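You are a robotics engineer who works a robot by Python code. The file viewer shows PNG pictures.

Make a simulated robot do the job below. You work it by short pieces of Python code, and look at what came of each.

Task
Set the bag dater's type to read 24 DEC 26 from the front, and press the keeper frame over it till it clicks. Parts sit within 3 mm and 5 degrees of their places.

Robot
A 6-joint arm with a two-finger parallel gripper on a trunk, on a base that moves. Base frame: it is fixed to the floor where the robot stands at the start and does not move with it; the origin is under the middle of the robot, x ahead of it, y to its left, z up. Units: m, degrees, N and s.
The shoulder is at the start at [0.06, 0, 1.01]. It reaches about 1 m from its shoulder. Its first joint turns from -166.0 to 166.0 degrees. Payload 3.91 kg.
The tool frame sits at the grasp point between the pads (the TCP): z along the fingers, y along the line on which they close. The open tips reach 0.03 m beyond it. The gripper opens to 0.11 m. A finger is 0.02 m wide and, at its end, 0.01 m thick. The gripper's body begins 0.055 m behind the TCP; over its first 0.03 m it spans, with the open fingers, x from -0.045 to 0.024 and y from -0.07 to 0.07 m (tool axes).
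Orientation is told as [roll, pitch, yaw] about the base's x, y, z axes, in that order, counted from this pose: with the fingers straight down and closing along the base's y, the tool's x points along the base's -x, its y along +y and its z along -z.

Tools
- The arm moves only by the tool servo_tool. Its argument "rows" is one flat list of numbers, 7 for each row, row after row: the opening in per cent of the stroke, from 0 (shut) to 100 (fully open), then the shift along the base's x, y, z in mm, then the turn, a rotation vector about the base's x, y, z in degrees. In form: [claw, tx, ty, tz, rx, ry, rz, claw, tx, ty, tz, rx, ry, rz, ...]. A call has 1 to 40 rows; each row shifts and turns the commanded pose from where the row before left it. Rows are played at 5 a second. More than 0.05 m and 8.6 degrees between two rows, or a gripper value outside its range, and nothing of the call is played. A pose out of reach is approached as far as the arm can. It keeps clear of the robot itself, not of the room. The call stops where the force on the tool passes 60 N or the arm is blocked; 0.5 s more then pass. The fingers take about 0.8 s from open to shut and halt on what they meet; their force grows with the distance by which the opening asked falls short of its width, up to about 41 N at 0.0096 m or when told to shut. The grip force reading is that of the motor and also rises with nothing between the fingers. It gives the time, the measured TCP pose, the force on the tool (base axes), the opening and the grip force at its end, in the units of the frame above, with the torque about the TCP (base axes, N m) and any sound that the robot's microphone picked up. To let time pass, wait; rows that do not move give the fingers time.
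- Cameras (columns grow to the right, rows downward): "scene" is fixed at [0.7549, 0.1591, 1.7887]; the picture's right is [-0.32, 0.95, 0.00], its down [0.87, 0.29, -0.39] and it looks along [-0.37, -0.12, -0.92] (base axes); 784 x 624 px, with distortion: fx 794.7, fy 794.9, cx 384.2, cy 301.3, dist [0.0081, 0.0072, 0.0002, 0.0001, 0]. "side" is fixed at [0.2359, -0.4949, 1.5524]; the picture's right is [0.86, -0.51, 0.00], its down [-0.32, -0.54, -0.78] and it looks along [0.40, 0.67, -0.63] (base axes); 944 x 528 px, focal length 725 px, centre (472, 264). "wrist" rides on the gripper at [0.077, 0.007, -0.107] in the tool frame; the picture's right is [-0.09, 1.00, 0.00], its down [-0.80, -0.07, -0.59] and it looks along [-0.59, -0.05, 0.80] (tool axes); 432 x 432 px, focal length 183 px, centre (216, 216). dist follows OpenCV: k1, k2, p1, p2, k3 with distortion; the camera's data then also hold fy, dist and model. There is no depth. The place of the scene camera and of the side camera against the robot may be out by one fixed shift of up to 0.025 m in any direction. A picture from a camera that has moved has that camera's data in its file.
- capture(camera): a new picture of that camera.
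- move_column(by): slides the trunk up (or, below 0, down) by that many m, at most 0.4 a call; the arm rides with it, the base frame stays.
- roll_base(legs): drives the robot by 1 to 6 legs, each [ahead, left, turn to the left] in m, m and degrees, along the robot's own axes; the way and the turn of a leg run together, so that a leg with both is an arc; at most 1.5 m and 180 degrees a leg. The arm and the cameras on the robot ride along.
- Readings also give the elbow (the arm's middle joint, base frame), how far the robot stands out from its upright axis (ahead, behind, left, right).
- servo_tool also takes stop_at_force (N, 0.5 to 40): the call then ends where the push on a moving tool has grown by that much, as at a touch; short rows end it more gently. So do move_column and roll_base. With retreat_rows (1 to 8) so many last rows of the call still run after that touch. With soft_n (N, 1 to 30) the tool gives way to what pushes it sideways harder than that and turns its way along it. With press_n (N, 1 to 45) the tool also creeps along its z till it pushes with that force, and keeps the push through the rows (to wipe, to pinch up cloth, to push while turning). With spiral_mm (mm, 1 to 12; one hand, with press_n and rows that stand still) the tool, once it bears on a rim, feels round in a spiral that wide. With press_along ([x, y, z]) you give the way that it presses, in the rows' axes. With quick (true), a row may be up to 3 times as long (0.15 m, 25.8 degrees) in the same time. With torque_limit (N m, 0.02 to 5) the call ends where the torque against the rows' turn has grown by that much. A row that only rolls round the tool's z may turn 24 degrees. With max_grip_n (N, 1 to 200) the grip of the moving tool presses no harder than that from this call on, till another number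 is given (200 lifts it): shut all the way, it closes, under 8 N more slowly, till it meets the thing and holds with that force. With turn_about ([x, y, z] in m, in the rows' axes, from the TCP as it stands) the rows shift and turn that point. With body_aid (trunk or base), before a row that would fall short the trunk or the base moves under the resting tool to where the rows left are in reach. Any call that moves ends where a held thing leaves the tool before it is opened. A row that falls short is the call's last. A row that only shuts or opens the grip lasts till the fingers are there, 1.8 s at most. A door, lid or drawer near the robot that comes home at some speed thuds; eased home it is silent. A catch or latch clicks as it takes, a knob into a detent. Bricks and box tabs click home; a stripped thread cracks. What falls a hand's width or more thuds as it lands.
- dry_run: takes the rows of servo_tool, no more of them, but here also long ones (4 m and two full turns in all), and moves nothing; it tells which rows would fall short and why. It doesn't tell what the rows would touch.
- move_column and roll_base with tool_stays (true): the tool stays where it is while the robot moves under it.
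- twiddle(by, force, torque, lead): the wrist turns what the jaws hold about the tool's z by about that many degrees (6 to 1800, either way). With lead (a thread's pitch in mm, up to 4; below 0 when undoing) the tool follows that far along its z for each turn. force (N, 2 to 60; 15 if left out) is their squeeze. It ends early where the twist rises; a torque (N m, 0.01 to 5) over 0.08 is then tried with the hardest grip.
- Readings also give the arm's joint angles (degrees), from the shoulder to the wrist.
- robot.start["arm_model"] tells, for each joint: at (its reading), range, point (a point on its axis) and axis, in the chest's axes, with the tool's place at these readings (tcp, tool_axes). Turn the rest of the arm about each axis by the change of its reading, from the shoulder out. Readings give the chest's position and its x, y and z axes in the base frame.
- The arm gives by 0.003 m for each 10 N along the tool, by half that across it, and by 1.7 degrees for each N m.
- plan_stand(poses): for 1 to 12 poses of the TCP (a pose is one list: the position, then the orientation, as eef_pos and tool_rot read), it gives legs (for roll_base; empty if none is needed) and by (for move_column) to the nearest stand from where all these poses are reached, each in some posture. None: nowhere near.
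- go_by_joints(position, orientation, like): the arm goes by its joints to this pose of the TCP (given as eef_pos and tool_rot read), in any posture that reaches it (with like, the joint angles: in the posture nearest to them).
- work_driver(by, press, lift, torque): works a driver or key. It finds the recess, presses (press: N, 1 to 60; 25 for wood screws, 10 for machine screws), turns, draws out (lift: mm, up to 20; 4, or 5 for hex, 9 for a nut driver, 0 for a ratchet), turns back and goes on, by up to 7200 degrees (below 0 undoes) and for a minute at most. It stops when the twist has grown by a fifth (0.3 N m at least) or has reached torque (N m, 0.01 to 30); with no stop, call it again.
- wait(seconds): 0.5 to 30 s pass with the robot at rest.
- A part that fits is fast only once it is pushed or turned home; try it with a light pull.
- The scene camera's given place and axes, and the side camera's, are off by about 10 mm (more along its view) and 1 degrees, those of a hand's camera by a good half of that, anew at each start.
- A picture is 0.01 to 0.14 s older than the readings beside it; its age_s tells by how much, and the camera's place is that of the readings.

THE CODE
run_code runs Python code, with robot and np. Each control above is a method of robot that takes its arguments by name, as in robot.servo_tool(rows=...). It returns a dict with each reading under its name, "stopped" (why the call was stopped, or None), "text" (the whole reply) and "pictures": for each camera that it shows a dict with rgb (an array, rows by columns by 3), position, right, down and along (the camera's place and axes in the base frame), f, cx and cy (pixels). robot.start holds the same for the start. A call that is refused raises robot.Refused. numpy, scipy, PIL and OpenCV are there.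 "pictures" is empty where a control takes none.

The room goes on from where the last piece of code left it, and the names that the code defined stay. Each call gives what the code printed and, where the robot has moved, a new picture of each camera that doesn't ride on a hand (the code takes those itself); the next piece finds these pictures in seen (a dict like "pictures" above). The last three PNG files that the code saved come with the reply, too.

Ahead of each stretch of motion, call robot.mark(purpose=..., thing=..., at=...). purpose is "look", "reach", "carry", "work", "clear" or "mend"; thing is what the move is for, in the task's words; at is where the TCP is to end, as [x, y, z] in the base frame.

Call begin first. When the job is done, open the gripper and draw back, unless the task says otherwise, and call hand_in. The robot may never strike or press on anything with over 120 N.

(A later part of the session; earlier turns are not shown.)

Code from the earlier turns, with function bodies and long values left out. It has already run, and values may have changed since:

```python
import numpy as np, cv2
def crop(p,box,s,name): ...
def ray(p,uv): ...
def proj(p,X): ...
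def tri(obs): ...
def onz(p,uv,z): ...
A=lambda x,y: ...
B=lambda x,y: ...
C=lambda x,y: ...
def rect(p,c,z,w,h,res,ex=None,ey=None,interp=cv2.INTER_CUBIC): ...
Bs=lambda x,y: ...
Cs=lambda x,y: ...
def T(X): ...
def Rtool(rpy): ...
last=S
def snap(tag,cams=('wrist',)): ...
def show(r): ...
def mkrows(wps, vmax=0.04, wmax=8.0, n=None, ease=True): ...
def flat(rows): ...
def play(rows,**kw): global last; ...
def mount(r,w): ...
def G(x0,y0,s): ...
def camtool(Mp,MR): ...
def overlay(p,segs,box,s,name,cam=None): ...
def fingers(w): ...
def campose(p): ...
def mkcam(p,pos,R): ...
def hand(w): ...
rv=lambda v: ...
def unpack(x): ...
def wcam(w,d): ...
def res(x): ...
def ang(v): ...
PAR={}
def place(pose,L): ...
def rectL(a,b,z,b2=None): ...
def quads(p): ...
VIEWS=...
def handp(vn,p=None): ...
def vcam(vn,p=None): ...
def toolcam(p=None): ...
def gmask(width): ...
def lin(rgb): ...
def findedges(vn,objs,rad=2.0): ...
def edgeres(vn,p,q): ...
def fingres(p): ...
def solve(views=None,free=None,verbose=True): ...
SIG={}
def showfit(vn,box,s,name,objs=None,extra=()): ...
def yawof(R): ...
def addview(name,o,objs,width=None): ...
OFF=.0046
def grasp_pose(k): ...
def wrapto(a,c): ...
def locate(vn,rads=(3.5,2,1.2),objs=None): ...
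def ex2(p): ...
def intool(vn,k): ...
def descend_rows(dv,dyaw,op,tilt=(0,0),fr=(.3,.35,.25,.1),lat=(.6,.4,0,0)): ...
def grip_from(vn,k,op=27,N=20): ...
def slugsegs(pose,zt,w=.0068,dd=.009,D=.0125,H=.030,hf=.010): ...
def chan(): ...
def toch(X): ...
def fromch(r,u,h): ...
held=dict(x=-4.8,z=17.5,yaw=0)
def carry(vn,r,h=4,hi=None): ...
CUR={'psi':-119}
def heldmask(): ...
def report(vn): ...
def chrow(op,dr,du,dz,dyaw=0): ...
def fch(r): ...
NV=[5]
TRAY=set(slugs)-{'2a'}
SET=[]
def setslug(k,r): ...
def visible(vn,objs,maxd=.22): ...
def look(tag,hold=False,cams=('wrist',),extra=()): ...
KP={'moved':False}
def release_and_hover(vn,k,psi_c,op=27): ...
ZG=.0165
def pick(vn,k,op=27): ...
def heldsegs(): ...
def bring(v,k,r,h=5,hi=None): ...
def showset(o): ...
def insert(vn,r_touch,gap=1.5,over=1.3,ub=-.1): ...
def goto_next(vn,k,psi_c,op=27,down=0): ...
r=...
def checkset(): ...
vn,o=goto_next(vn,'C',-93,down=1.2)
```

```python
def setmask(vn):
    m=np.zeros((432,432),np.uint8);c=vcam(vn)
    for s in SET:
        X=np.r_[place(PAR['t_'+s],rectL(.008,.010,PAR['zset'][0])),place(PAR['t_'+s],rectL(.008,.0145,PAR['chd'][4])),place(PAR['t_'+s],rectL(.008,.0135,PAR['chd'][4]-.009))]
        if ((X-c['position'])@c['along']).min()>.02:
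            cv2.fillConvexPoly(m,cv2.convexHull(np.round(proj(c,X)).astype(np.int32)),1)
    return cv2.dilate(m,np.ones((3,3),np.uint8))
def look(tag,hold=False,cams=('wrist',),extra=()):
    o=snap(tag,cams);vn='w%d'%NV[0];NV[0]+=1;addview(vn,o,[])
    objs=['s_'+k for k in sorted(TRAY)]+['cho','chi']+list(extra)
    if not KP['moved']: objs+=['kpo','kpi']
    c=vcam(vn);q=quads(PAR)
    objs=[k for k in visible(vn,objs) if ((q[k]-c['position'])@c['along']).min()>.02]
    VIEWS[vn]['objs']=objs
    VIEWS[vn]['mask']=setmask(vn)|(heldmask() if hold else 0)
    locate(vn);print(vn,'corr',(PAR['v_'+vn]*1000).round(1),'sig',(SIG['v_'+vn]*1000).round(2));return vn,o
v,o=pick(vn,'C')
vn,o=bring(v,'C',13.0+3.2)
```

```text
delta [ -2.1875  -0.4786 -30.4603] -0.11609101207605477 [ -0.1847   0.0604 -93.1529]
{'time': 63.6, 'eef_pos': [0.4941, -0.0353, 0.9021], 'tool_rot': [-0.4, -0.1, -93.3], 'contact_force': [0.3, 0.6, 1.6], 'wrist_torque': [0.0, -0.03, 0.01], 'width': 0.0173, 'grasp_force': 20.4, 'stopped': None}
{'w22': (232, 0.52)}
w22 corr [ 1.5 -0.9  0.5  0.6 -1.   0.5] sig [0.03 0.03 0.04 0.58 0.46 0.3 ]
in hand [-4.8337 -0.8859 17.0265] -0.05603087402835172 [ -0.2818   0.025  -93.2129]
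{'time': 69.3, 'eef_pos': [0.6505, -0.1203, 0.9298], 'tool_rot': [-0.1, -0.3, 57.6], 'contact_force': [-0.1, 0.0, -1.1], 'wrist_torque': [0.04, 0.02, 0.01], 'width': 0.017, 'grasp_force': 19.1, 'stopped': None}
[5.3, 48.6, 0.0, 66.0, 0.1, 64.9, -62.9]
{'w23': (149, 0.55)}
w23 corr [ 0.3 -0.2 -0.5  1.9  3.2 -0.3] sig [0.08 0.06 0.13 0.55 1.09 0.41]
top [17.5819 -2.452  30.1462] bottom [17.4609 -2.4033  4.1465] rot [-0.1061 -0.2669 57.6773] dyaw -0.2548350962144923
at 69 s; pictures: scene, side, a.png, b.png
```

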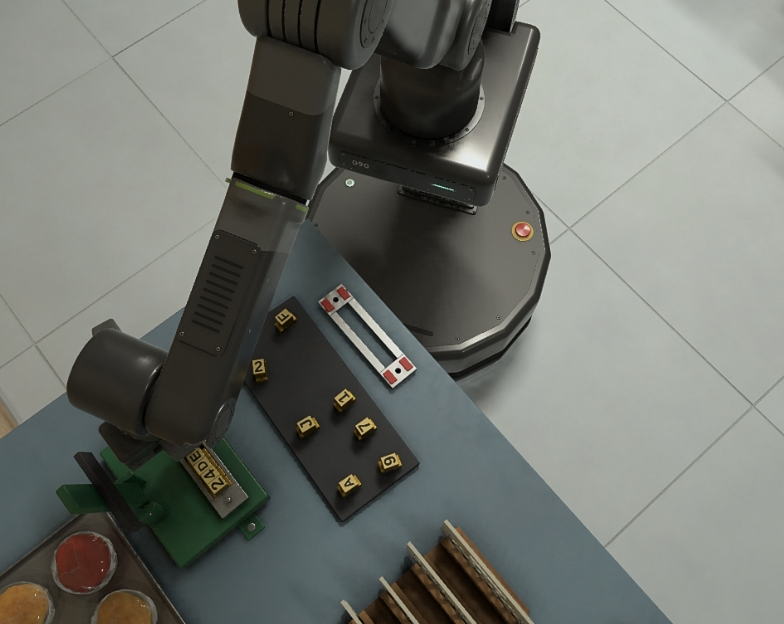

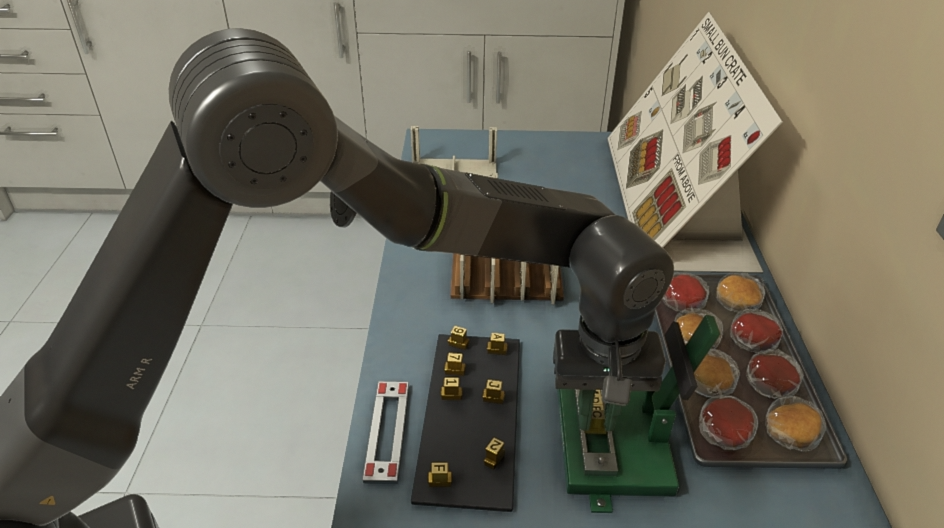

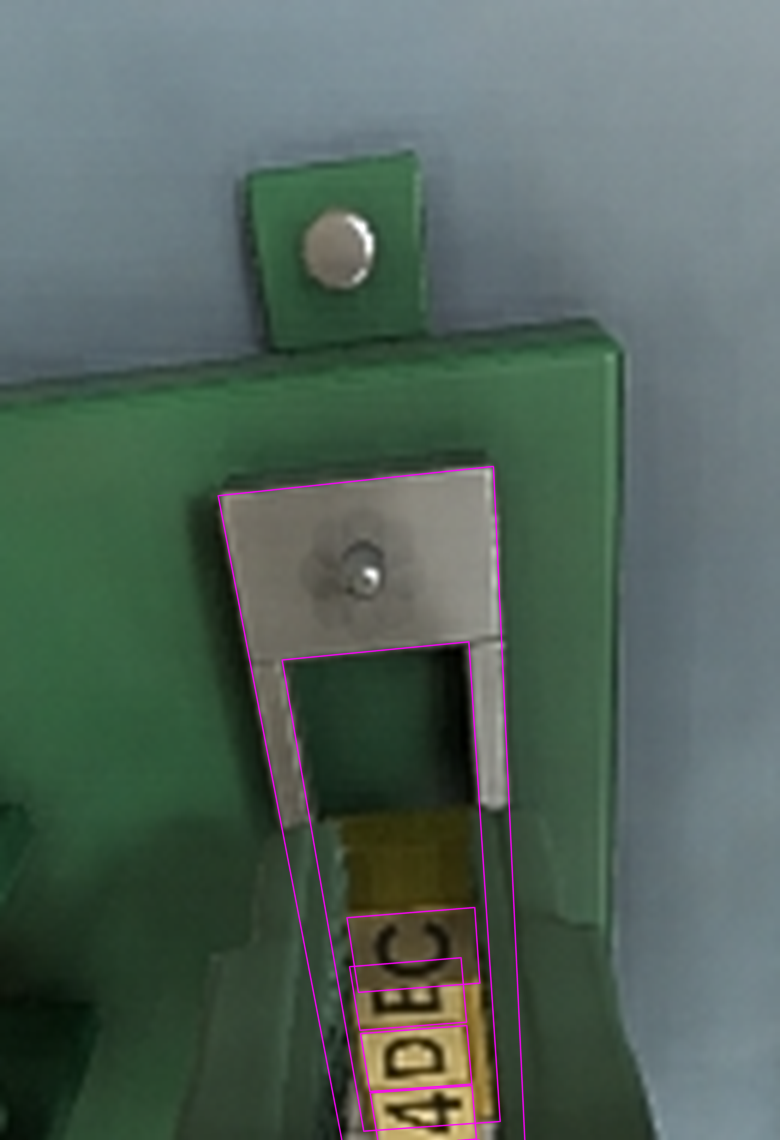

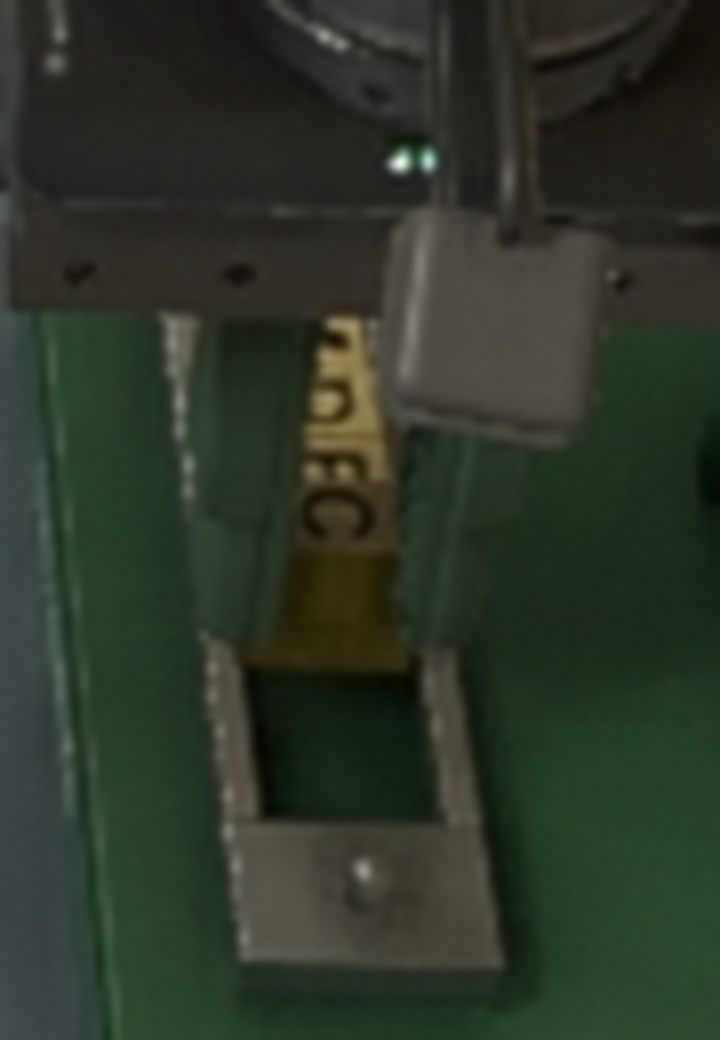

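```python
def align(vn,r_aim,h=1.5,ub=.1):
    b,dy=report(vn);dr=r_aim-b[0];du=ub-b[1];dz=min(h-b[2],0)
    play([chrow(0,dr*.6,du*.6,dz*.4,-dy*.5),chrow(0,dr*.4,du*.4,dz*.6)],stop_at_force=2.5)
    v,o=look('al'+held['k'],hold=True);report(v);return v
def sink(vn,r_touch,over=.8,ub=.1):
    b,dy=report(vn);du=ub-b[1];du=du if abs(du)>.2 else 0;dz=-8.1-b[2];s=b[0]-r_touch+over
    rows=[chrow(0,0,du,-.6),chrow(0,0,0,-1.8),chrow(0,0,0,(dz+2.4)*.3),chrow(0,0,0,(dz+2.4)*.4),chrow(0,0,0,(dz+2.4)*.3)]
    if s>0: rows+=[chrow(0,-s*f,0,0) for f in(.45,.3,.25)]
    r=play(rows,stop_at_force=2.5);print('F',fch(r))
    return checkset()
v=align(vn,14.6)
vn,o,b=sink(v,13.0)
```

```text
top [17.5819 -2.452  30.1462] bottom [17.4609 -2.4033  4.1465] rot [-0.1061 -0.2669 57.6773] dyaw -0.2548350962144923
{'time': 70.2, 'eef_pos': [0.6548, -0.119, 0.9257], 'tool_rot': [-0.1, -0.3, 57.6], 'contact_force': [0.2, -0.5, -0.7], 'wrist_torque': [-0.01, -0.02, -0.03], 'width': 0.017, 'grasp_force': 19.3, 'stopped': None}
{'w24': (144, 0.46)}
w24 corr [-0.1  0.2 -0.9  1.8  0.7 -1. ] sig [0.08 0.06 0.14 0.54 1.14 0.43]
top [14.3692  0.7389 27.4471] bottom [14.2179  0.8292  1.4477] rot [-0.1973 -0.3344 57.6542] dyaw -0.2779928262478961
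top [14.3692  0.7389 27.4471] bottom [14.2179  0.8292  1.4477] rot [-0.1973 -0.3344 57.6542] dyaw -0.2779928262478961
{'time': 72.2, 'eef_pos': [0.654, -0.1165, 0.9174], 'tool_rot': [-0.3, 0.0, 57.8], 'contact_force': [0.7, -2.0, 0.1], 'wrist_torque': [-0.04, -0.05, -0.02], 'width': 0.017, 'grasp_force': 20.0, 'stopped': None}
F [1.3 1.7 0.1]
{'w25': (144, 0.47)}
w25 corr [-0.4  0.   0.2 -0.1  2.2 -1. ] sig [0.07 0.06 0.14 0.48 1.15 0.41]
top [12.2863 -0.4477 17.6199] bottom [12.2062 -0.3914 -8.3799] rot [-0.1233 -0.1771 57.7015] dyaw -0.23066103286043926
at 72 s; pictures: scene, side, a.png, b.png
```

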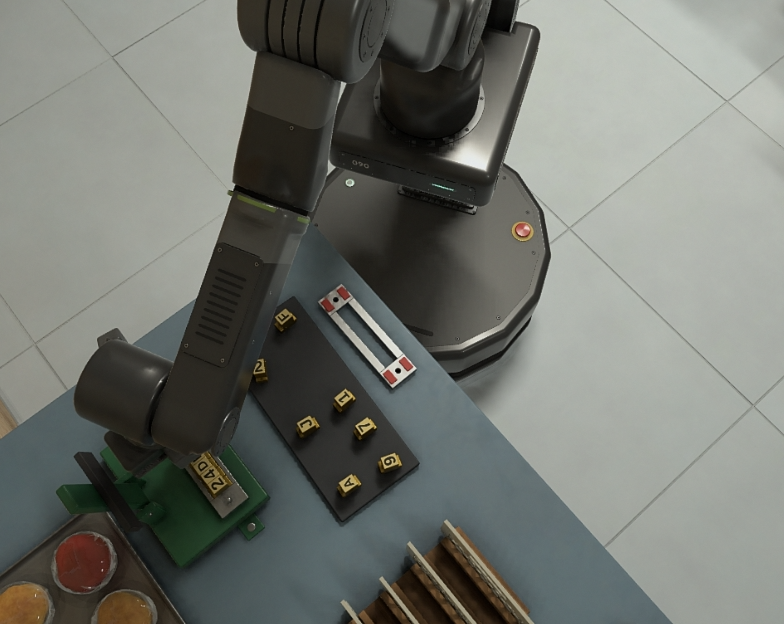

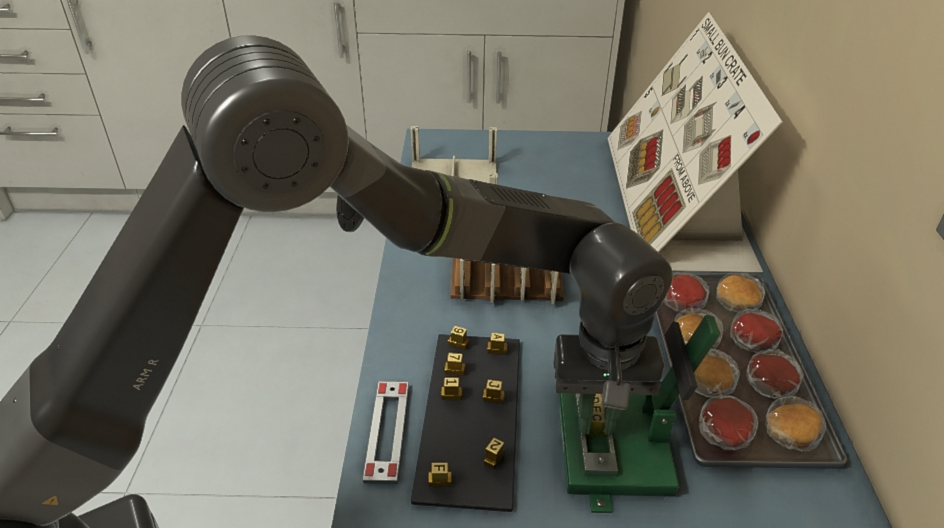

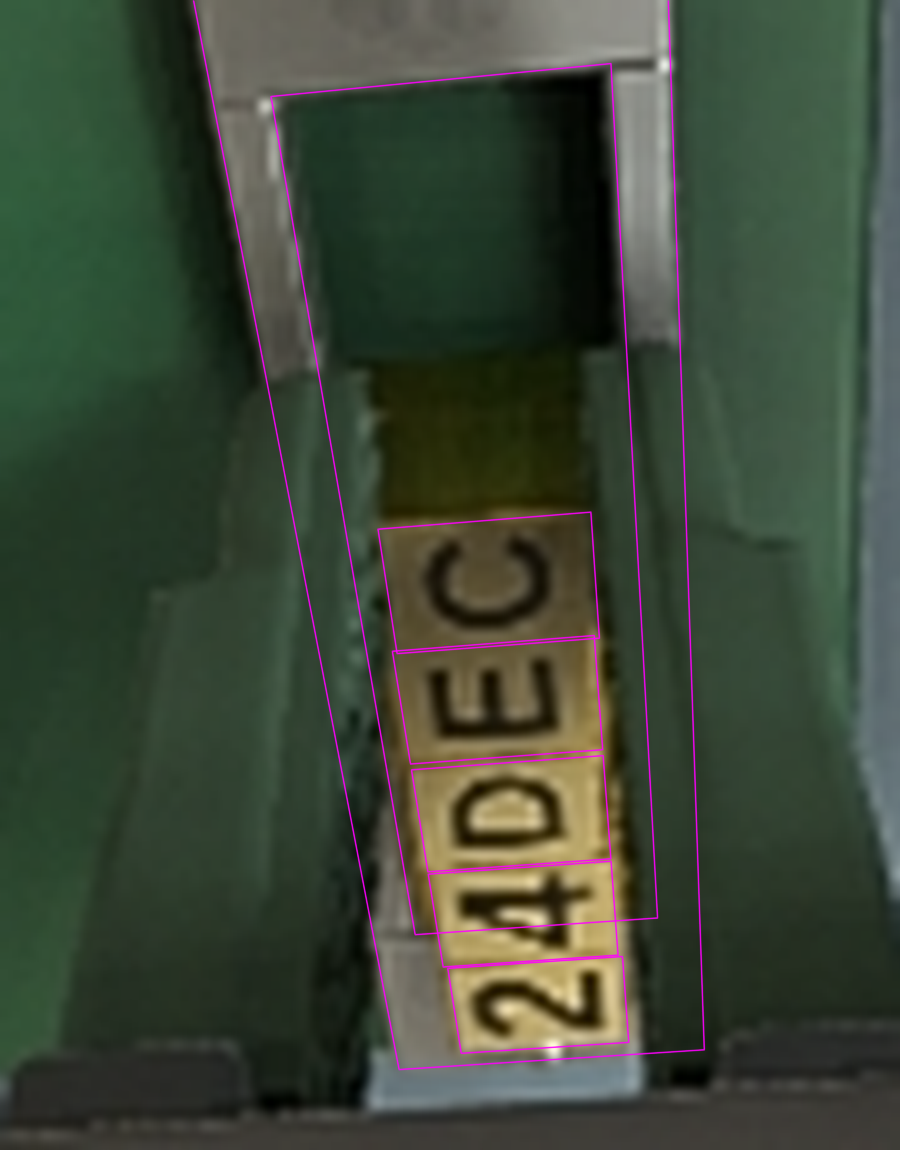

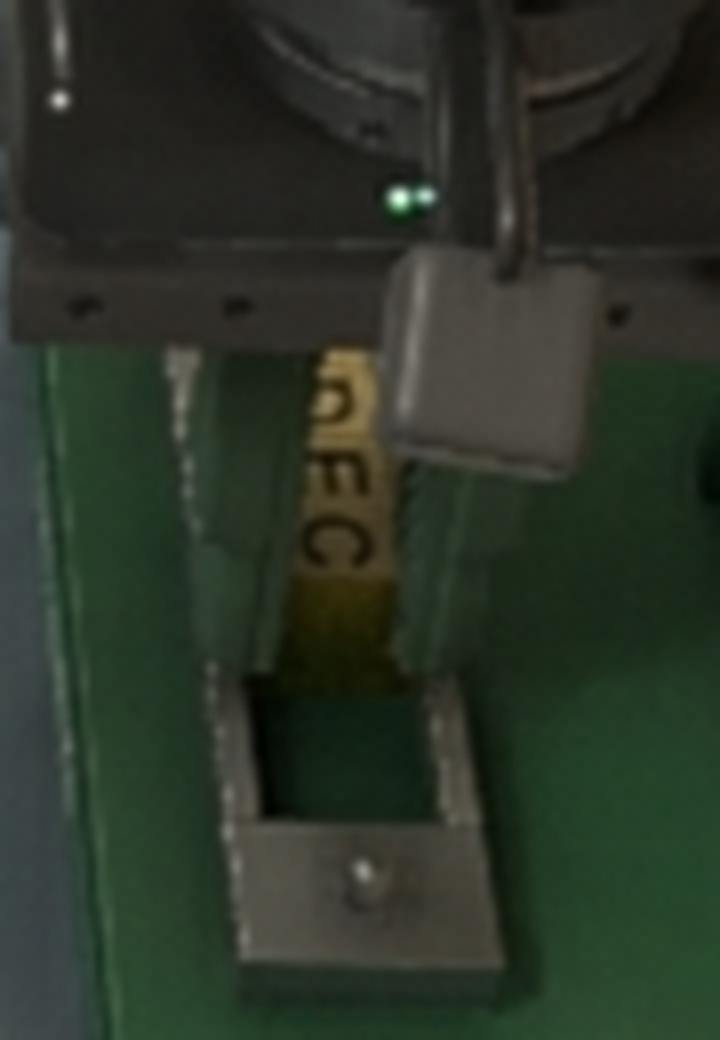

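```python
setslug('C',12.4);PAR['t_E'][:2]=fromch(-1.2,0,0)[:2]
vn,o=goto_next(vn,'2b',-63,down=0)
```

```text
{'time': 73.5, 'eef_pos': [0.6537, -0.1161, 0.9178], 'tool_rot': [0.0, 0.2, 57.7], 'contact_force': [-0.4, 0.2, 0.1], 'wrist_torque': [-0.01, 0.02, -0.01], 'width': 0.0241, 'grasp_force': 0.1, 'stopped': None}
  >> mean force: [0.23, -0.42, -0.37]
{'time': 77.6, 'eef_pos': [0.539, -0.071, 0.9324], 'tool_rot': [-0.4, 0.2, -62.3], 'contact_force': [0.1, 0.1, -0.1], 'wrist_torque': [-0.03, 0.01, 0.0], 'width': 0.0261, 'grasp_force': 0.0, 'stopped': None}
[0.7, 36.4, 0.0, 88.8, 0.0, 55.3, 61.7]
{'w26': (266, 0.51)}
w26 corr [ 0.7 -0.2 -0.5  4.8  1.1  2. ] sig [0.04 0.05 0.05 0.68 0.48 0.23]
(array([-4.5271, -1.2157, 46.5003]), np.float64(-0.2496804694779371)) [ -0.3615   0.4432 -62.2197]
at 78 s; pictures: scene, side, a.png, b.png, c.png
```

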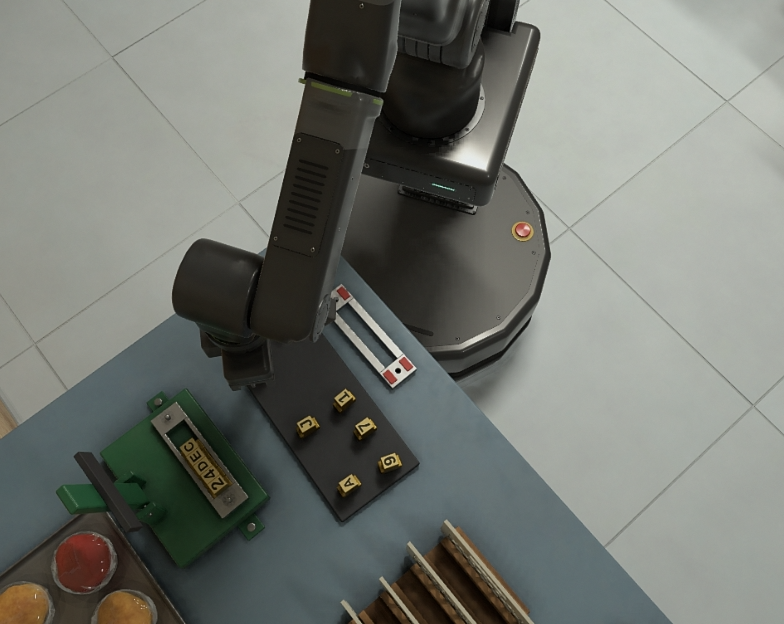

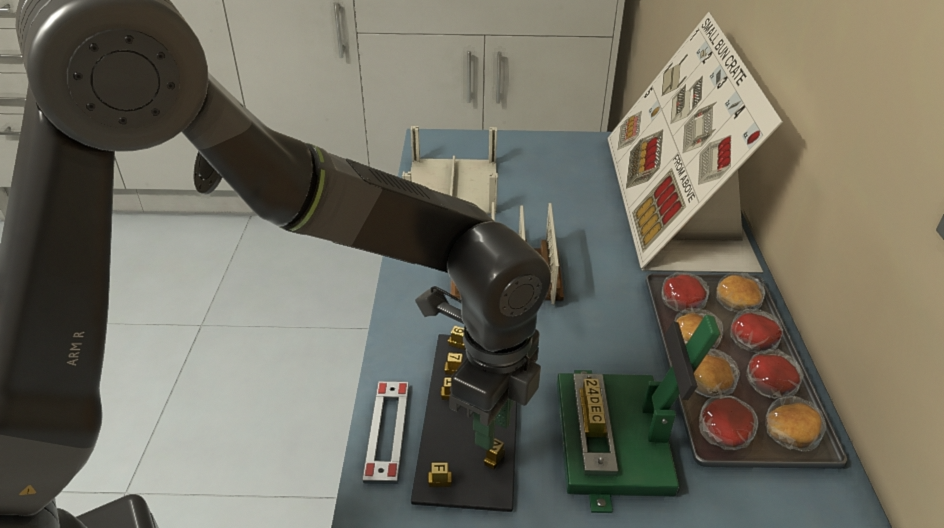

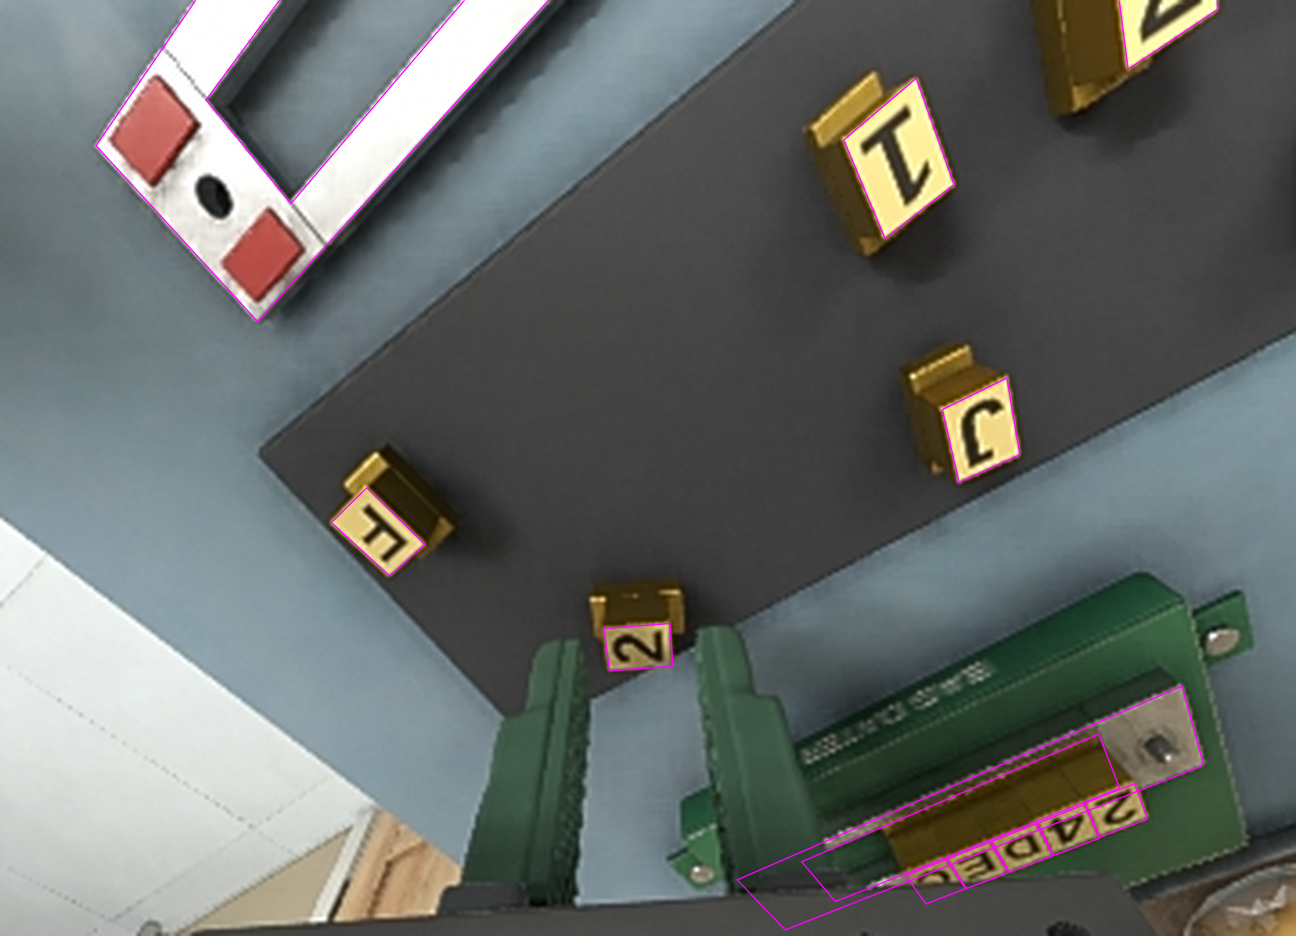

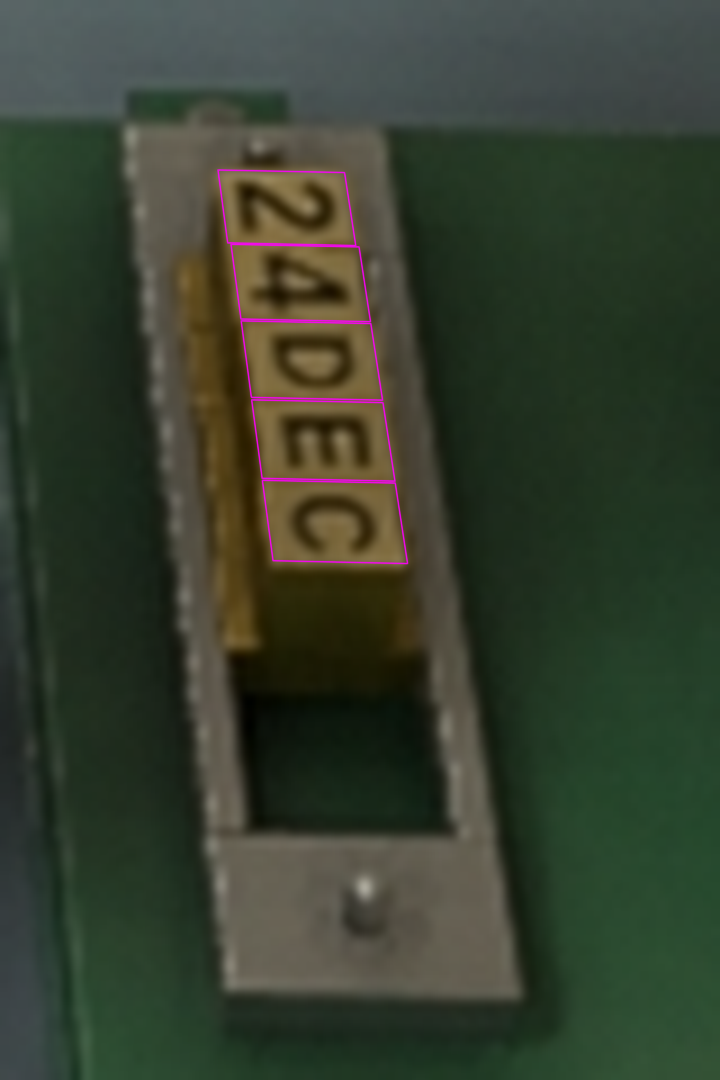

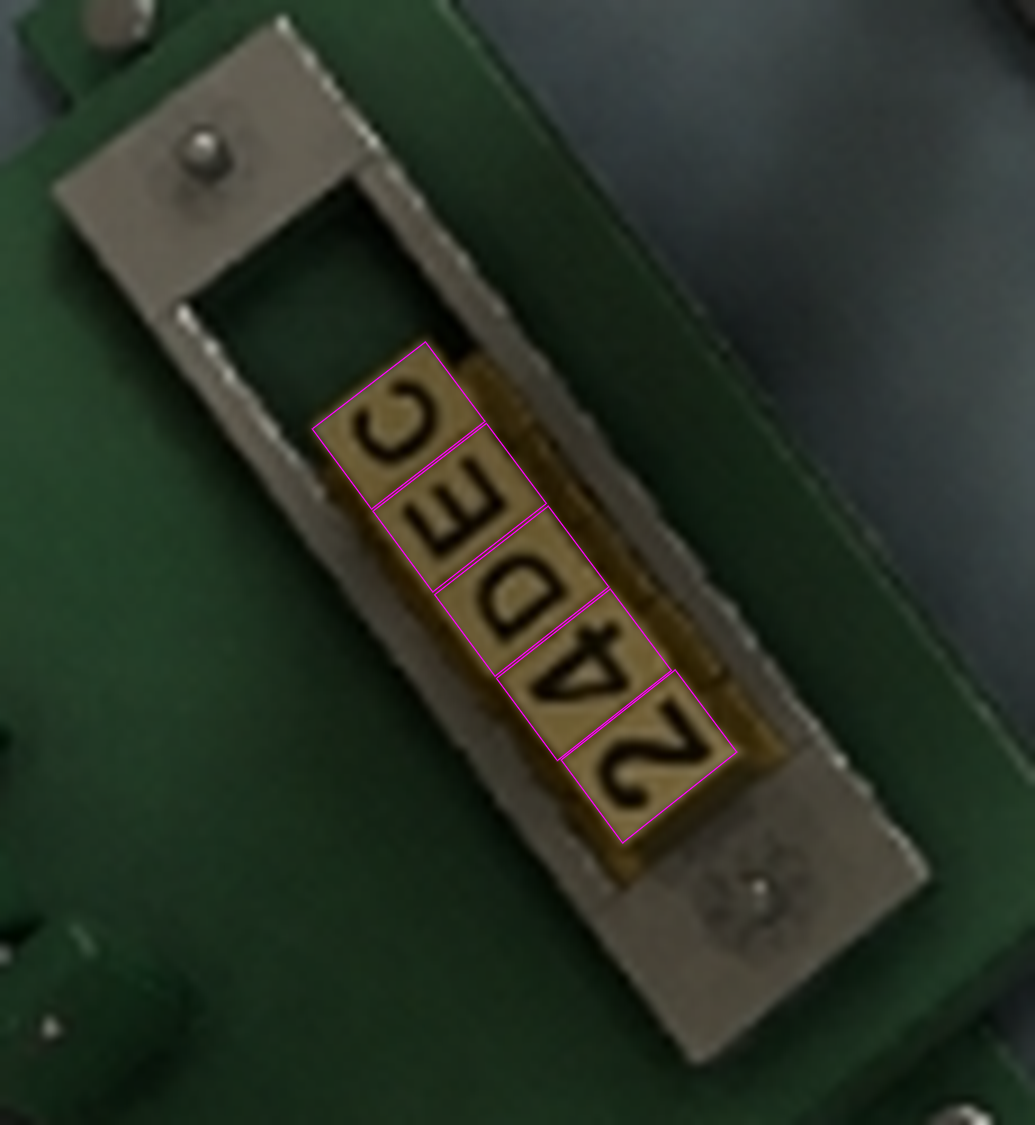

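```python
v,o=pick(vn,'2b')
vn,o=bring(v,'2b',26.1+3.0,h=4.5)
```

```text
delta [ -1.519   -0.3112 -30.0253] -0.2496804694779371 [ -0.3615   0.4432 -62.2197]
{'time': 79.6, 'eef_pos': [0.5367, -0.0713, 0.9038], 'tool_rot': [-0.1, 0.3, -62.8], 'contact_force': [0.1, 1.0, 2.7], 'wrist_torque': [0.02, -0.02, 0.01], 'width': 0.0169, 'grasp_force': 18.7, 'stopped': None}
{'w27': (216, 0.54)}
w27 corr [ 0.1 -1.2 -0.6  4.1  1.1  1.7] sig [0.03 0.03 0.06 0.99 0.38 0.24]
in hand [-4.7477  0.8915 17.845 ] 0.1994150476290315 [ -0.0792   0.4332 -62.6688]
{'time': 84.0, 'eef_pos': [0.6462, -0.1293, 0.9301], 'tool_rot': [-0.2, 0.2, 57.8], 'contact_force': [0.7, -0.2, -0.9], 'wrist_torque': [0.02, -0.04, 0.01], 'width': 0.0172, 'grasp_force': 19.2, 'stopped': None}
[6.2, 48.5, 0.0, 66.3, -0.3, 64.9, -63.9]
{'w28': (102, 0.61)}
w28 corr [-0.3  0.8 -0.9 -0.5  3.5 -0.8] sig [0.1  0.09 0.3  1.96 1.4  0.71]
top [28.3922 -0.0789 29.6709] bottom [28.5184 -0.0096  3.6713] rot [-0.1532  0.278  57.8259] dyaw -0.10630435625438395
at 84 s; pictures: scene, side, a.png, b.png
```

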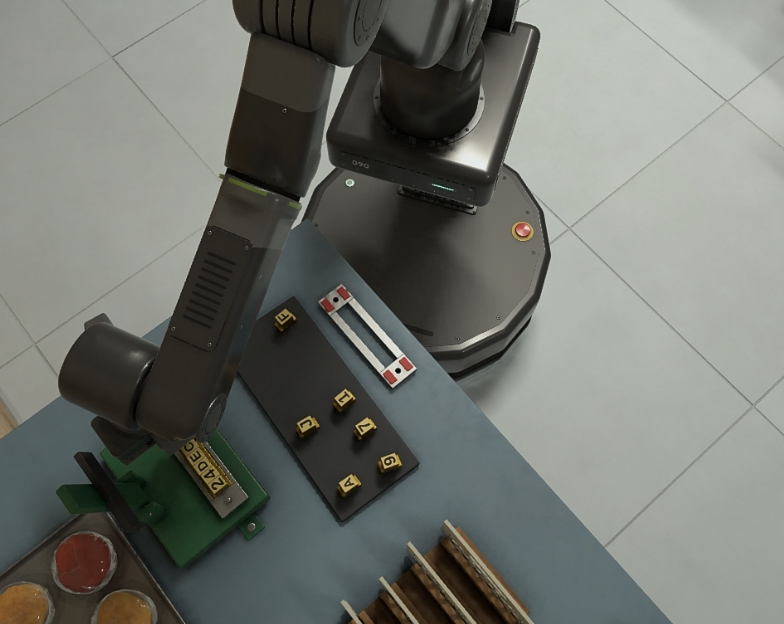

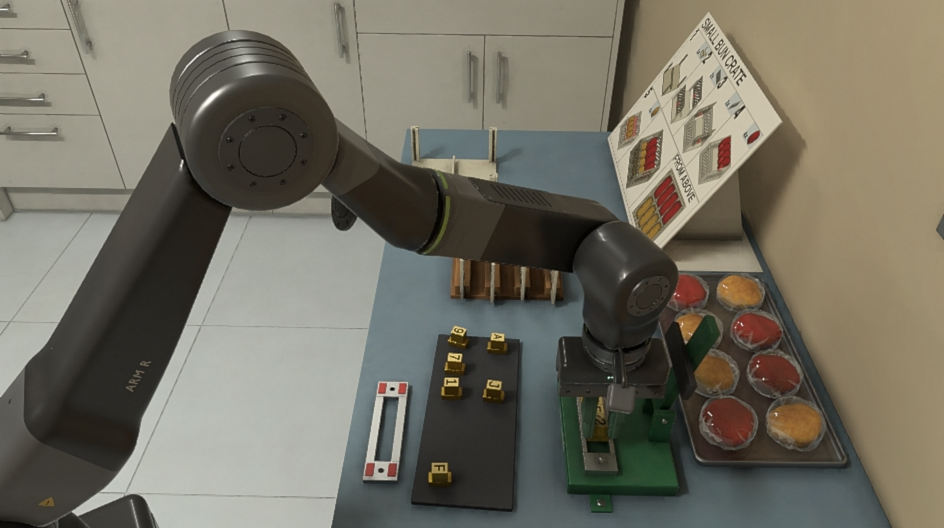

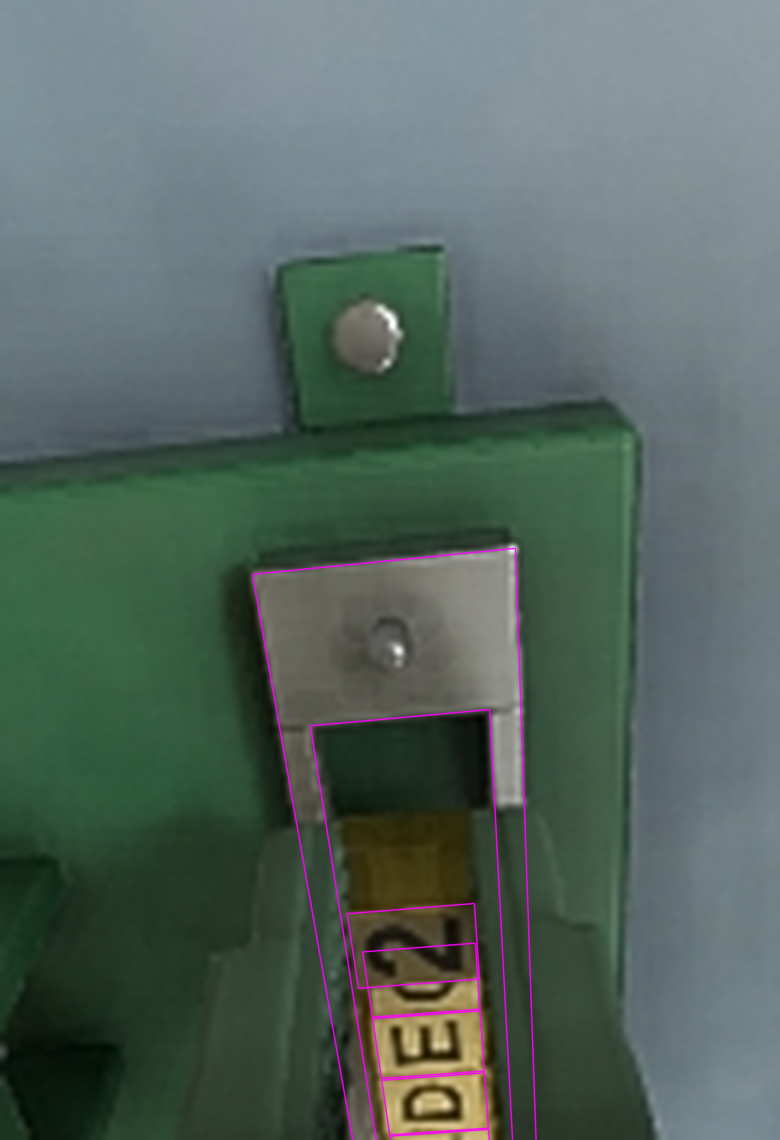

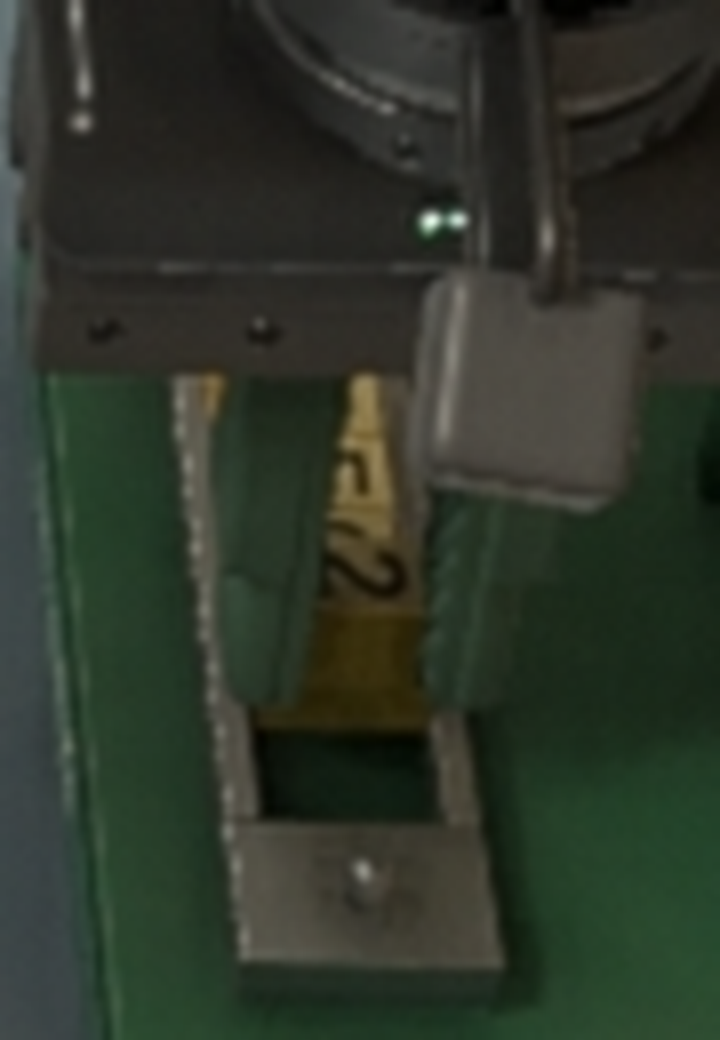

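```python
vn,o,b=sink(vn,26.1,over=0,ub=0)
```

```text
top [28.3922 -0.0789 29.6709] bottom [28.5184 -0.0096  3.6713] rot [-0.1532  0.278  57.8259] dyaw -0.10630435625438395
{'time': 85.8, 'eef_pos': [0.6469, -0.1287, 0.9181], 'tool_rot': [-0.3, 0.2, 57.8], 'contact_force': [0.8, -0.9, -0.2], 'wrist_torque': [-0.01, 0.0, -0.01], 'width': 0.0172, 'grasp_force': 19.2, 'stopped': None}
F [ 0.3  1.2 -0.2]
{'w29': (61, 0.56)}
w29 corr [0.4 1.3 0.6 0.6 3.3 1.4] sig [0.1  0.09 0.29 2.1  1.92 0.82]
top [26.7748 -0.5557 18.235 ] bottom [26.8784 -0.4746 -7.7647] rot [-0.1791  0.2281 57.8327] dyaw -0.09950167310952907
at 86 s; pictures: scene, side, a.png, b.png
```

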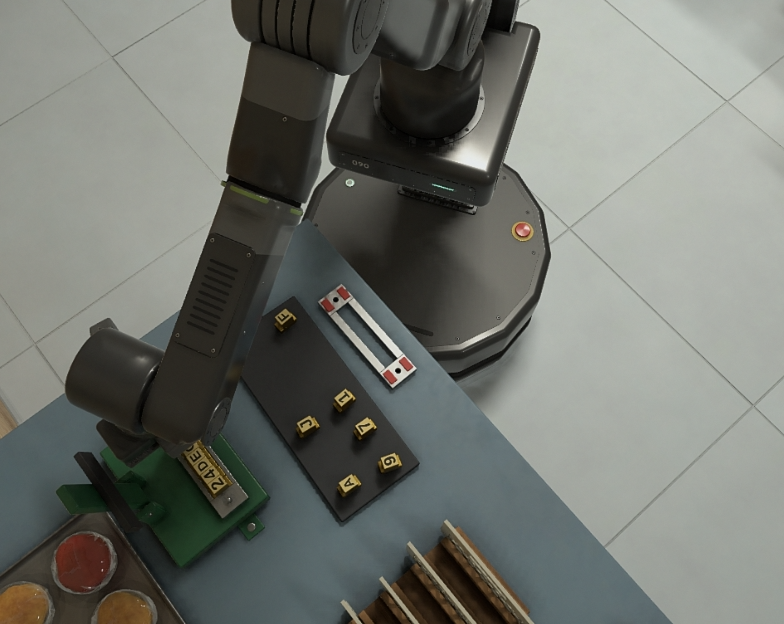

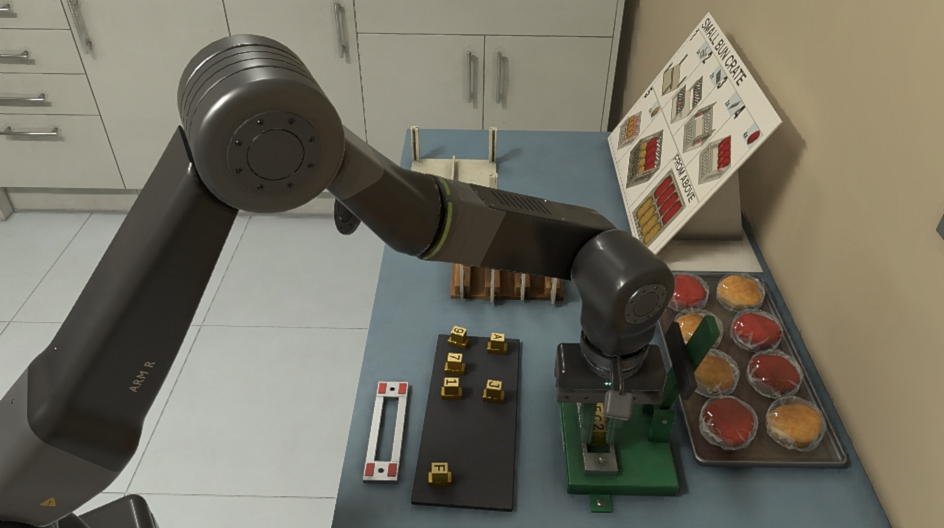

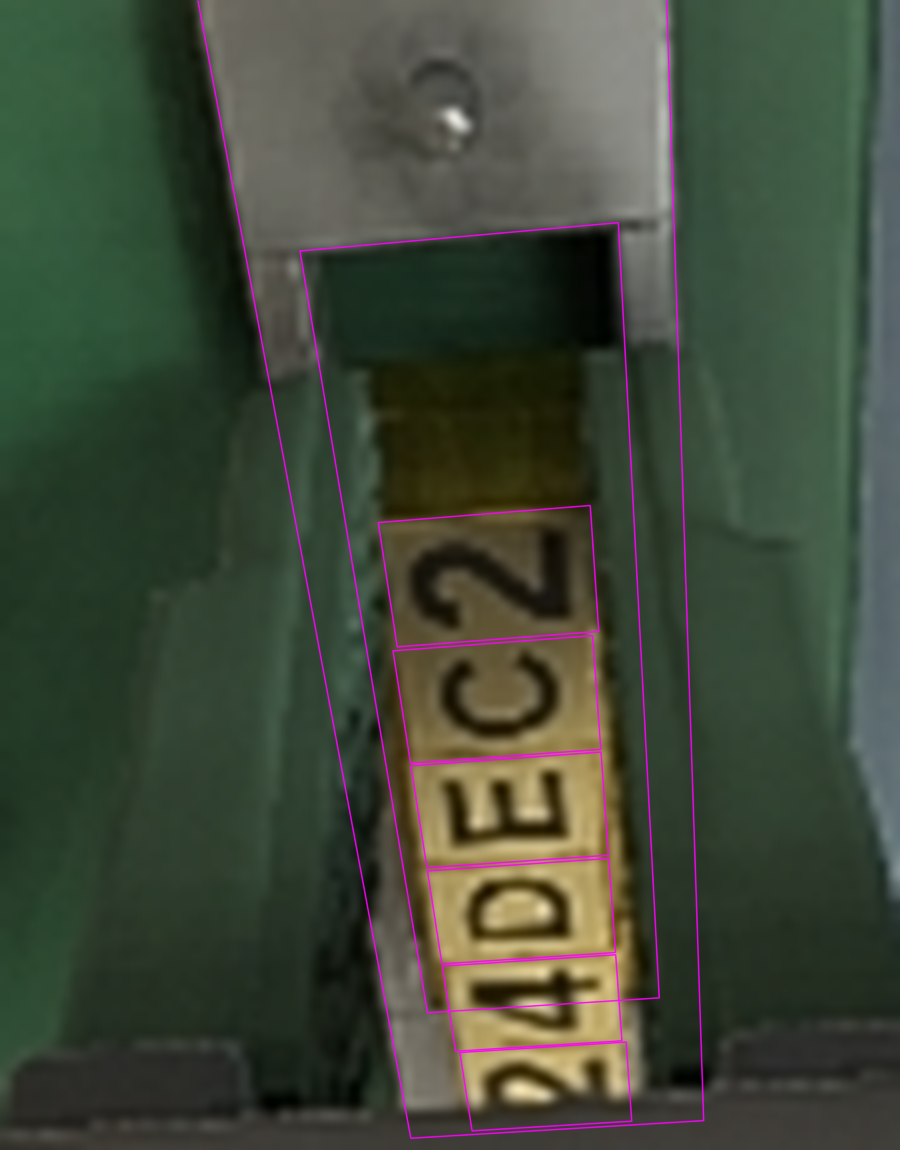

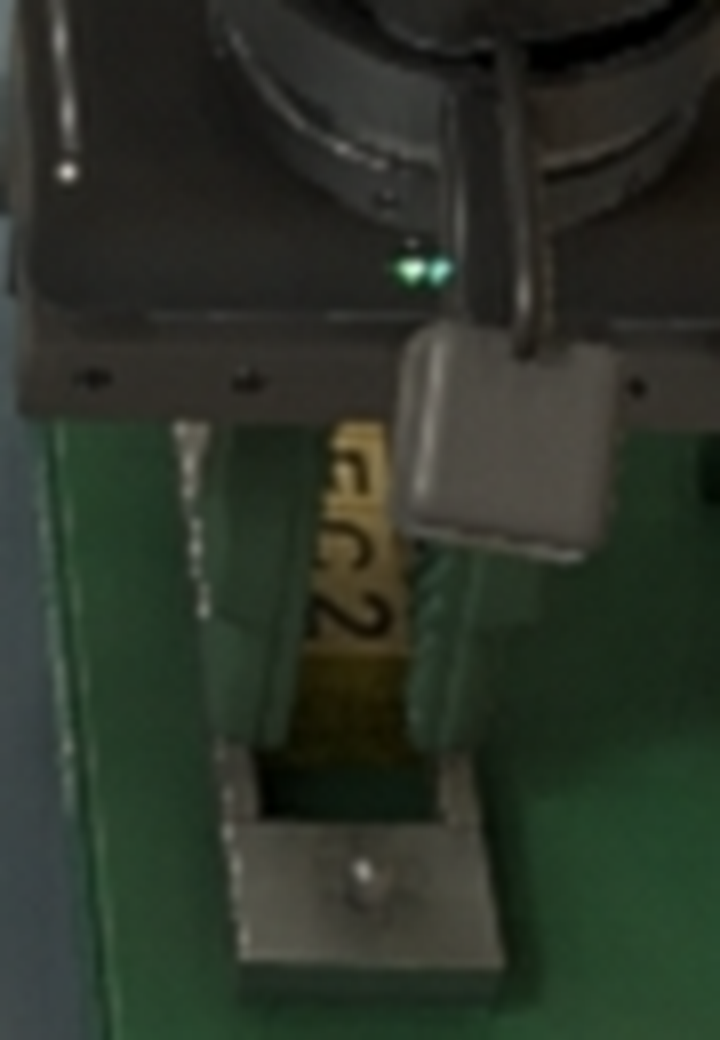

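```python
FLIP=180
def grasp_pose(k):
    x_,y_,t=PAR['s_'+k];return np.array([x_+OFF*np.cos(t),y_+OFF*np.sin(t)]),np.degrees(t)-180+FLIP
def intool(vn,k):
    pos,R=handp(vn);s=PAR[k];X=R.T@(np.array([s[0],s[1],PAR['slug'][2]])-pos);return X*1000,wrapto(np.degrees(s[2])-180+FLIP-yawof(R)[2],0)
def goto_next(vn,k,psi_c,op=27,down=0,dr=0):
    pos,R=handp(vn);ps=wrapto(yawof(R)[2],CUR['psi']);g,psi=grasp_pose(k);psi=wrapto(psi,psi_c)
    tgt=np.array([*g,PAR['slug'][2]+.029+.018]);pos=pos-[0,0,down/1000]+chan()[1]*dr/1000
    robot.mark(purpose='clear',thing='type '+SET[-1][0],at=pos.tolist())
    play(([chrow(0,dr,0,-down)] if down>0 else [])+[[24/1.1,0,0,0,0,0,0]])
    a=pos+[0,0,.021];m=(a+tgt)/2;m[2]=a[2]+.010
    rows=[[24/1.1,0,0,7,0,0,0],[24/1.1,0,0,14,0,0,0]]+mkrows([(*a,ps,24),(*m,ps+(psi-ps)*.45,op),(*tgt,psi,op)],vmax=.032,wmax=8.3)
    robot.mark(purpose='reach',thing='type '+k[0],at=[*map(float,g),float(PAR['slug'][2]+ZG)])
    CUR['psi']=psi
    play(rows);print(last['joint angles'])
    vn,o=look('hov'+k,cams=('wrist','side','scene'));print(intool(vn,'s_'+k),yawof(handp(vn)[1]))
    showfit(vn,(40,20,400,280),3.6,'a.png',objs=VIEWS[vn]['objs']+['t_'+s for s in SET]);showset(o)
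    return vn,o
setslug('2b',26.3)
print(grasp_pose('6'))
vn,o=goto_next(vn,'6',37,down=.6,dr=-.5)
```

```text
(array([0.6028, 0.1129]), np.float64(37.61058002773524))
{'time': 86.7, 'eef_pos': [0.6475, -0.1272, 0.9185], 'tool_rot': [-0.2, 0.2, 57.8], 'contact_force': [0.2, -0.2, -0.6], 'wrist_torque': [0.0, 0.01, 0.0], 'width': 0.0243, 'grasp_force': 0.1, 'stopped': None}
{'time': 89.7, 'eef_pos': [0.604, 0.1122, 0.9323], 'tool_rot': [-0.2, 0.1, 37.5], 'contact_force': [-0.3, 1.1, -0.3], 'wrist_torque': [0.04, 0.02, 0.01], 'width': 0.0262, 'grasp_force': 0.1, 'stopped': None}
[-18.4, 43.3, 0.0, 75.6, -0.1, 61.0, -19.0]
{'w30': (256, 0.52)}
w30 corr [-1.5 -0.7 -0.3  1.1  6.1 -0.8] sig [0.05 0.05 0.07 0.84 0.9  0.25]
(array([ 3.48  ,  1.9014, 48.2264]), np.float64(0.04120878956717888)) [ 0.1162  0.2579 37.5694]
at 90 s; pictures: scene, side, a.png, b.png, c.png
```

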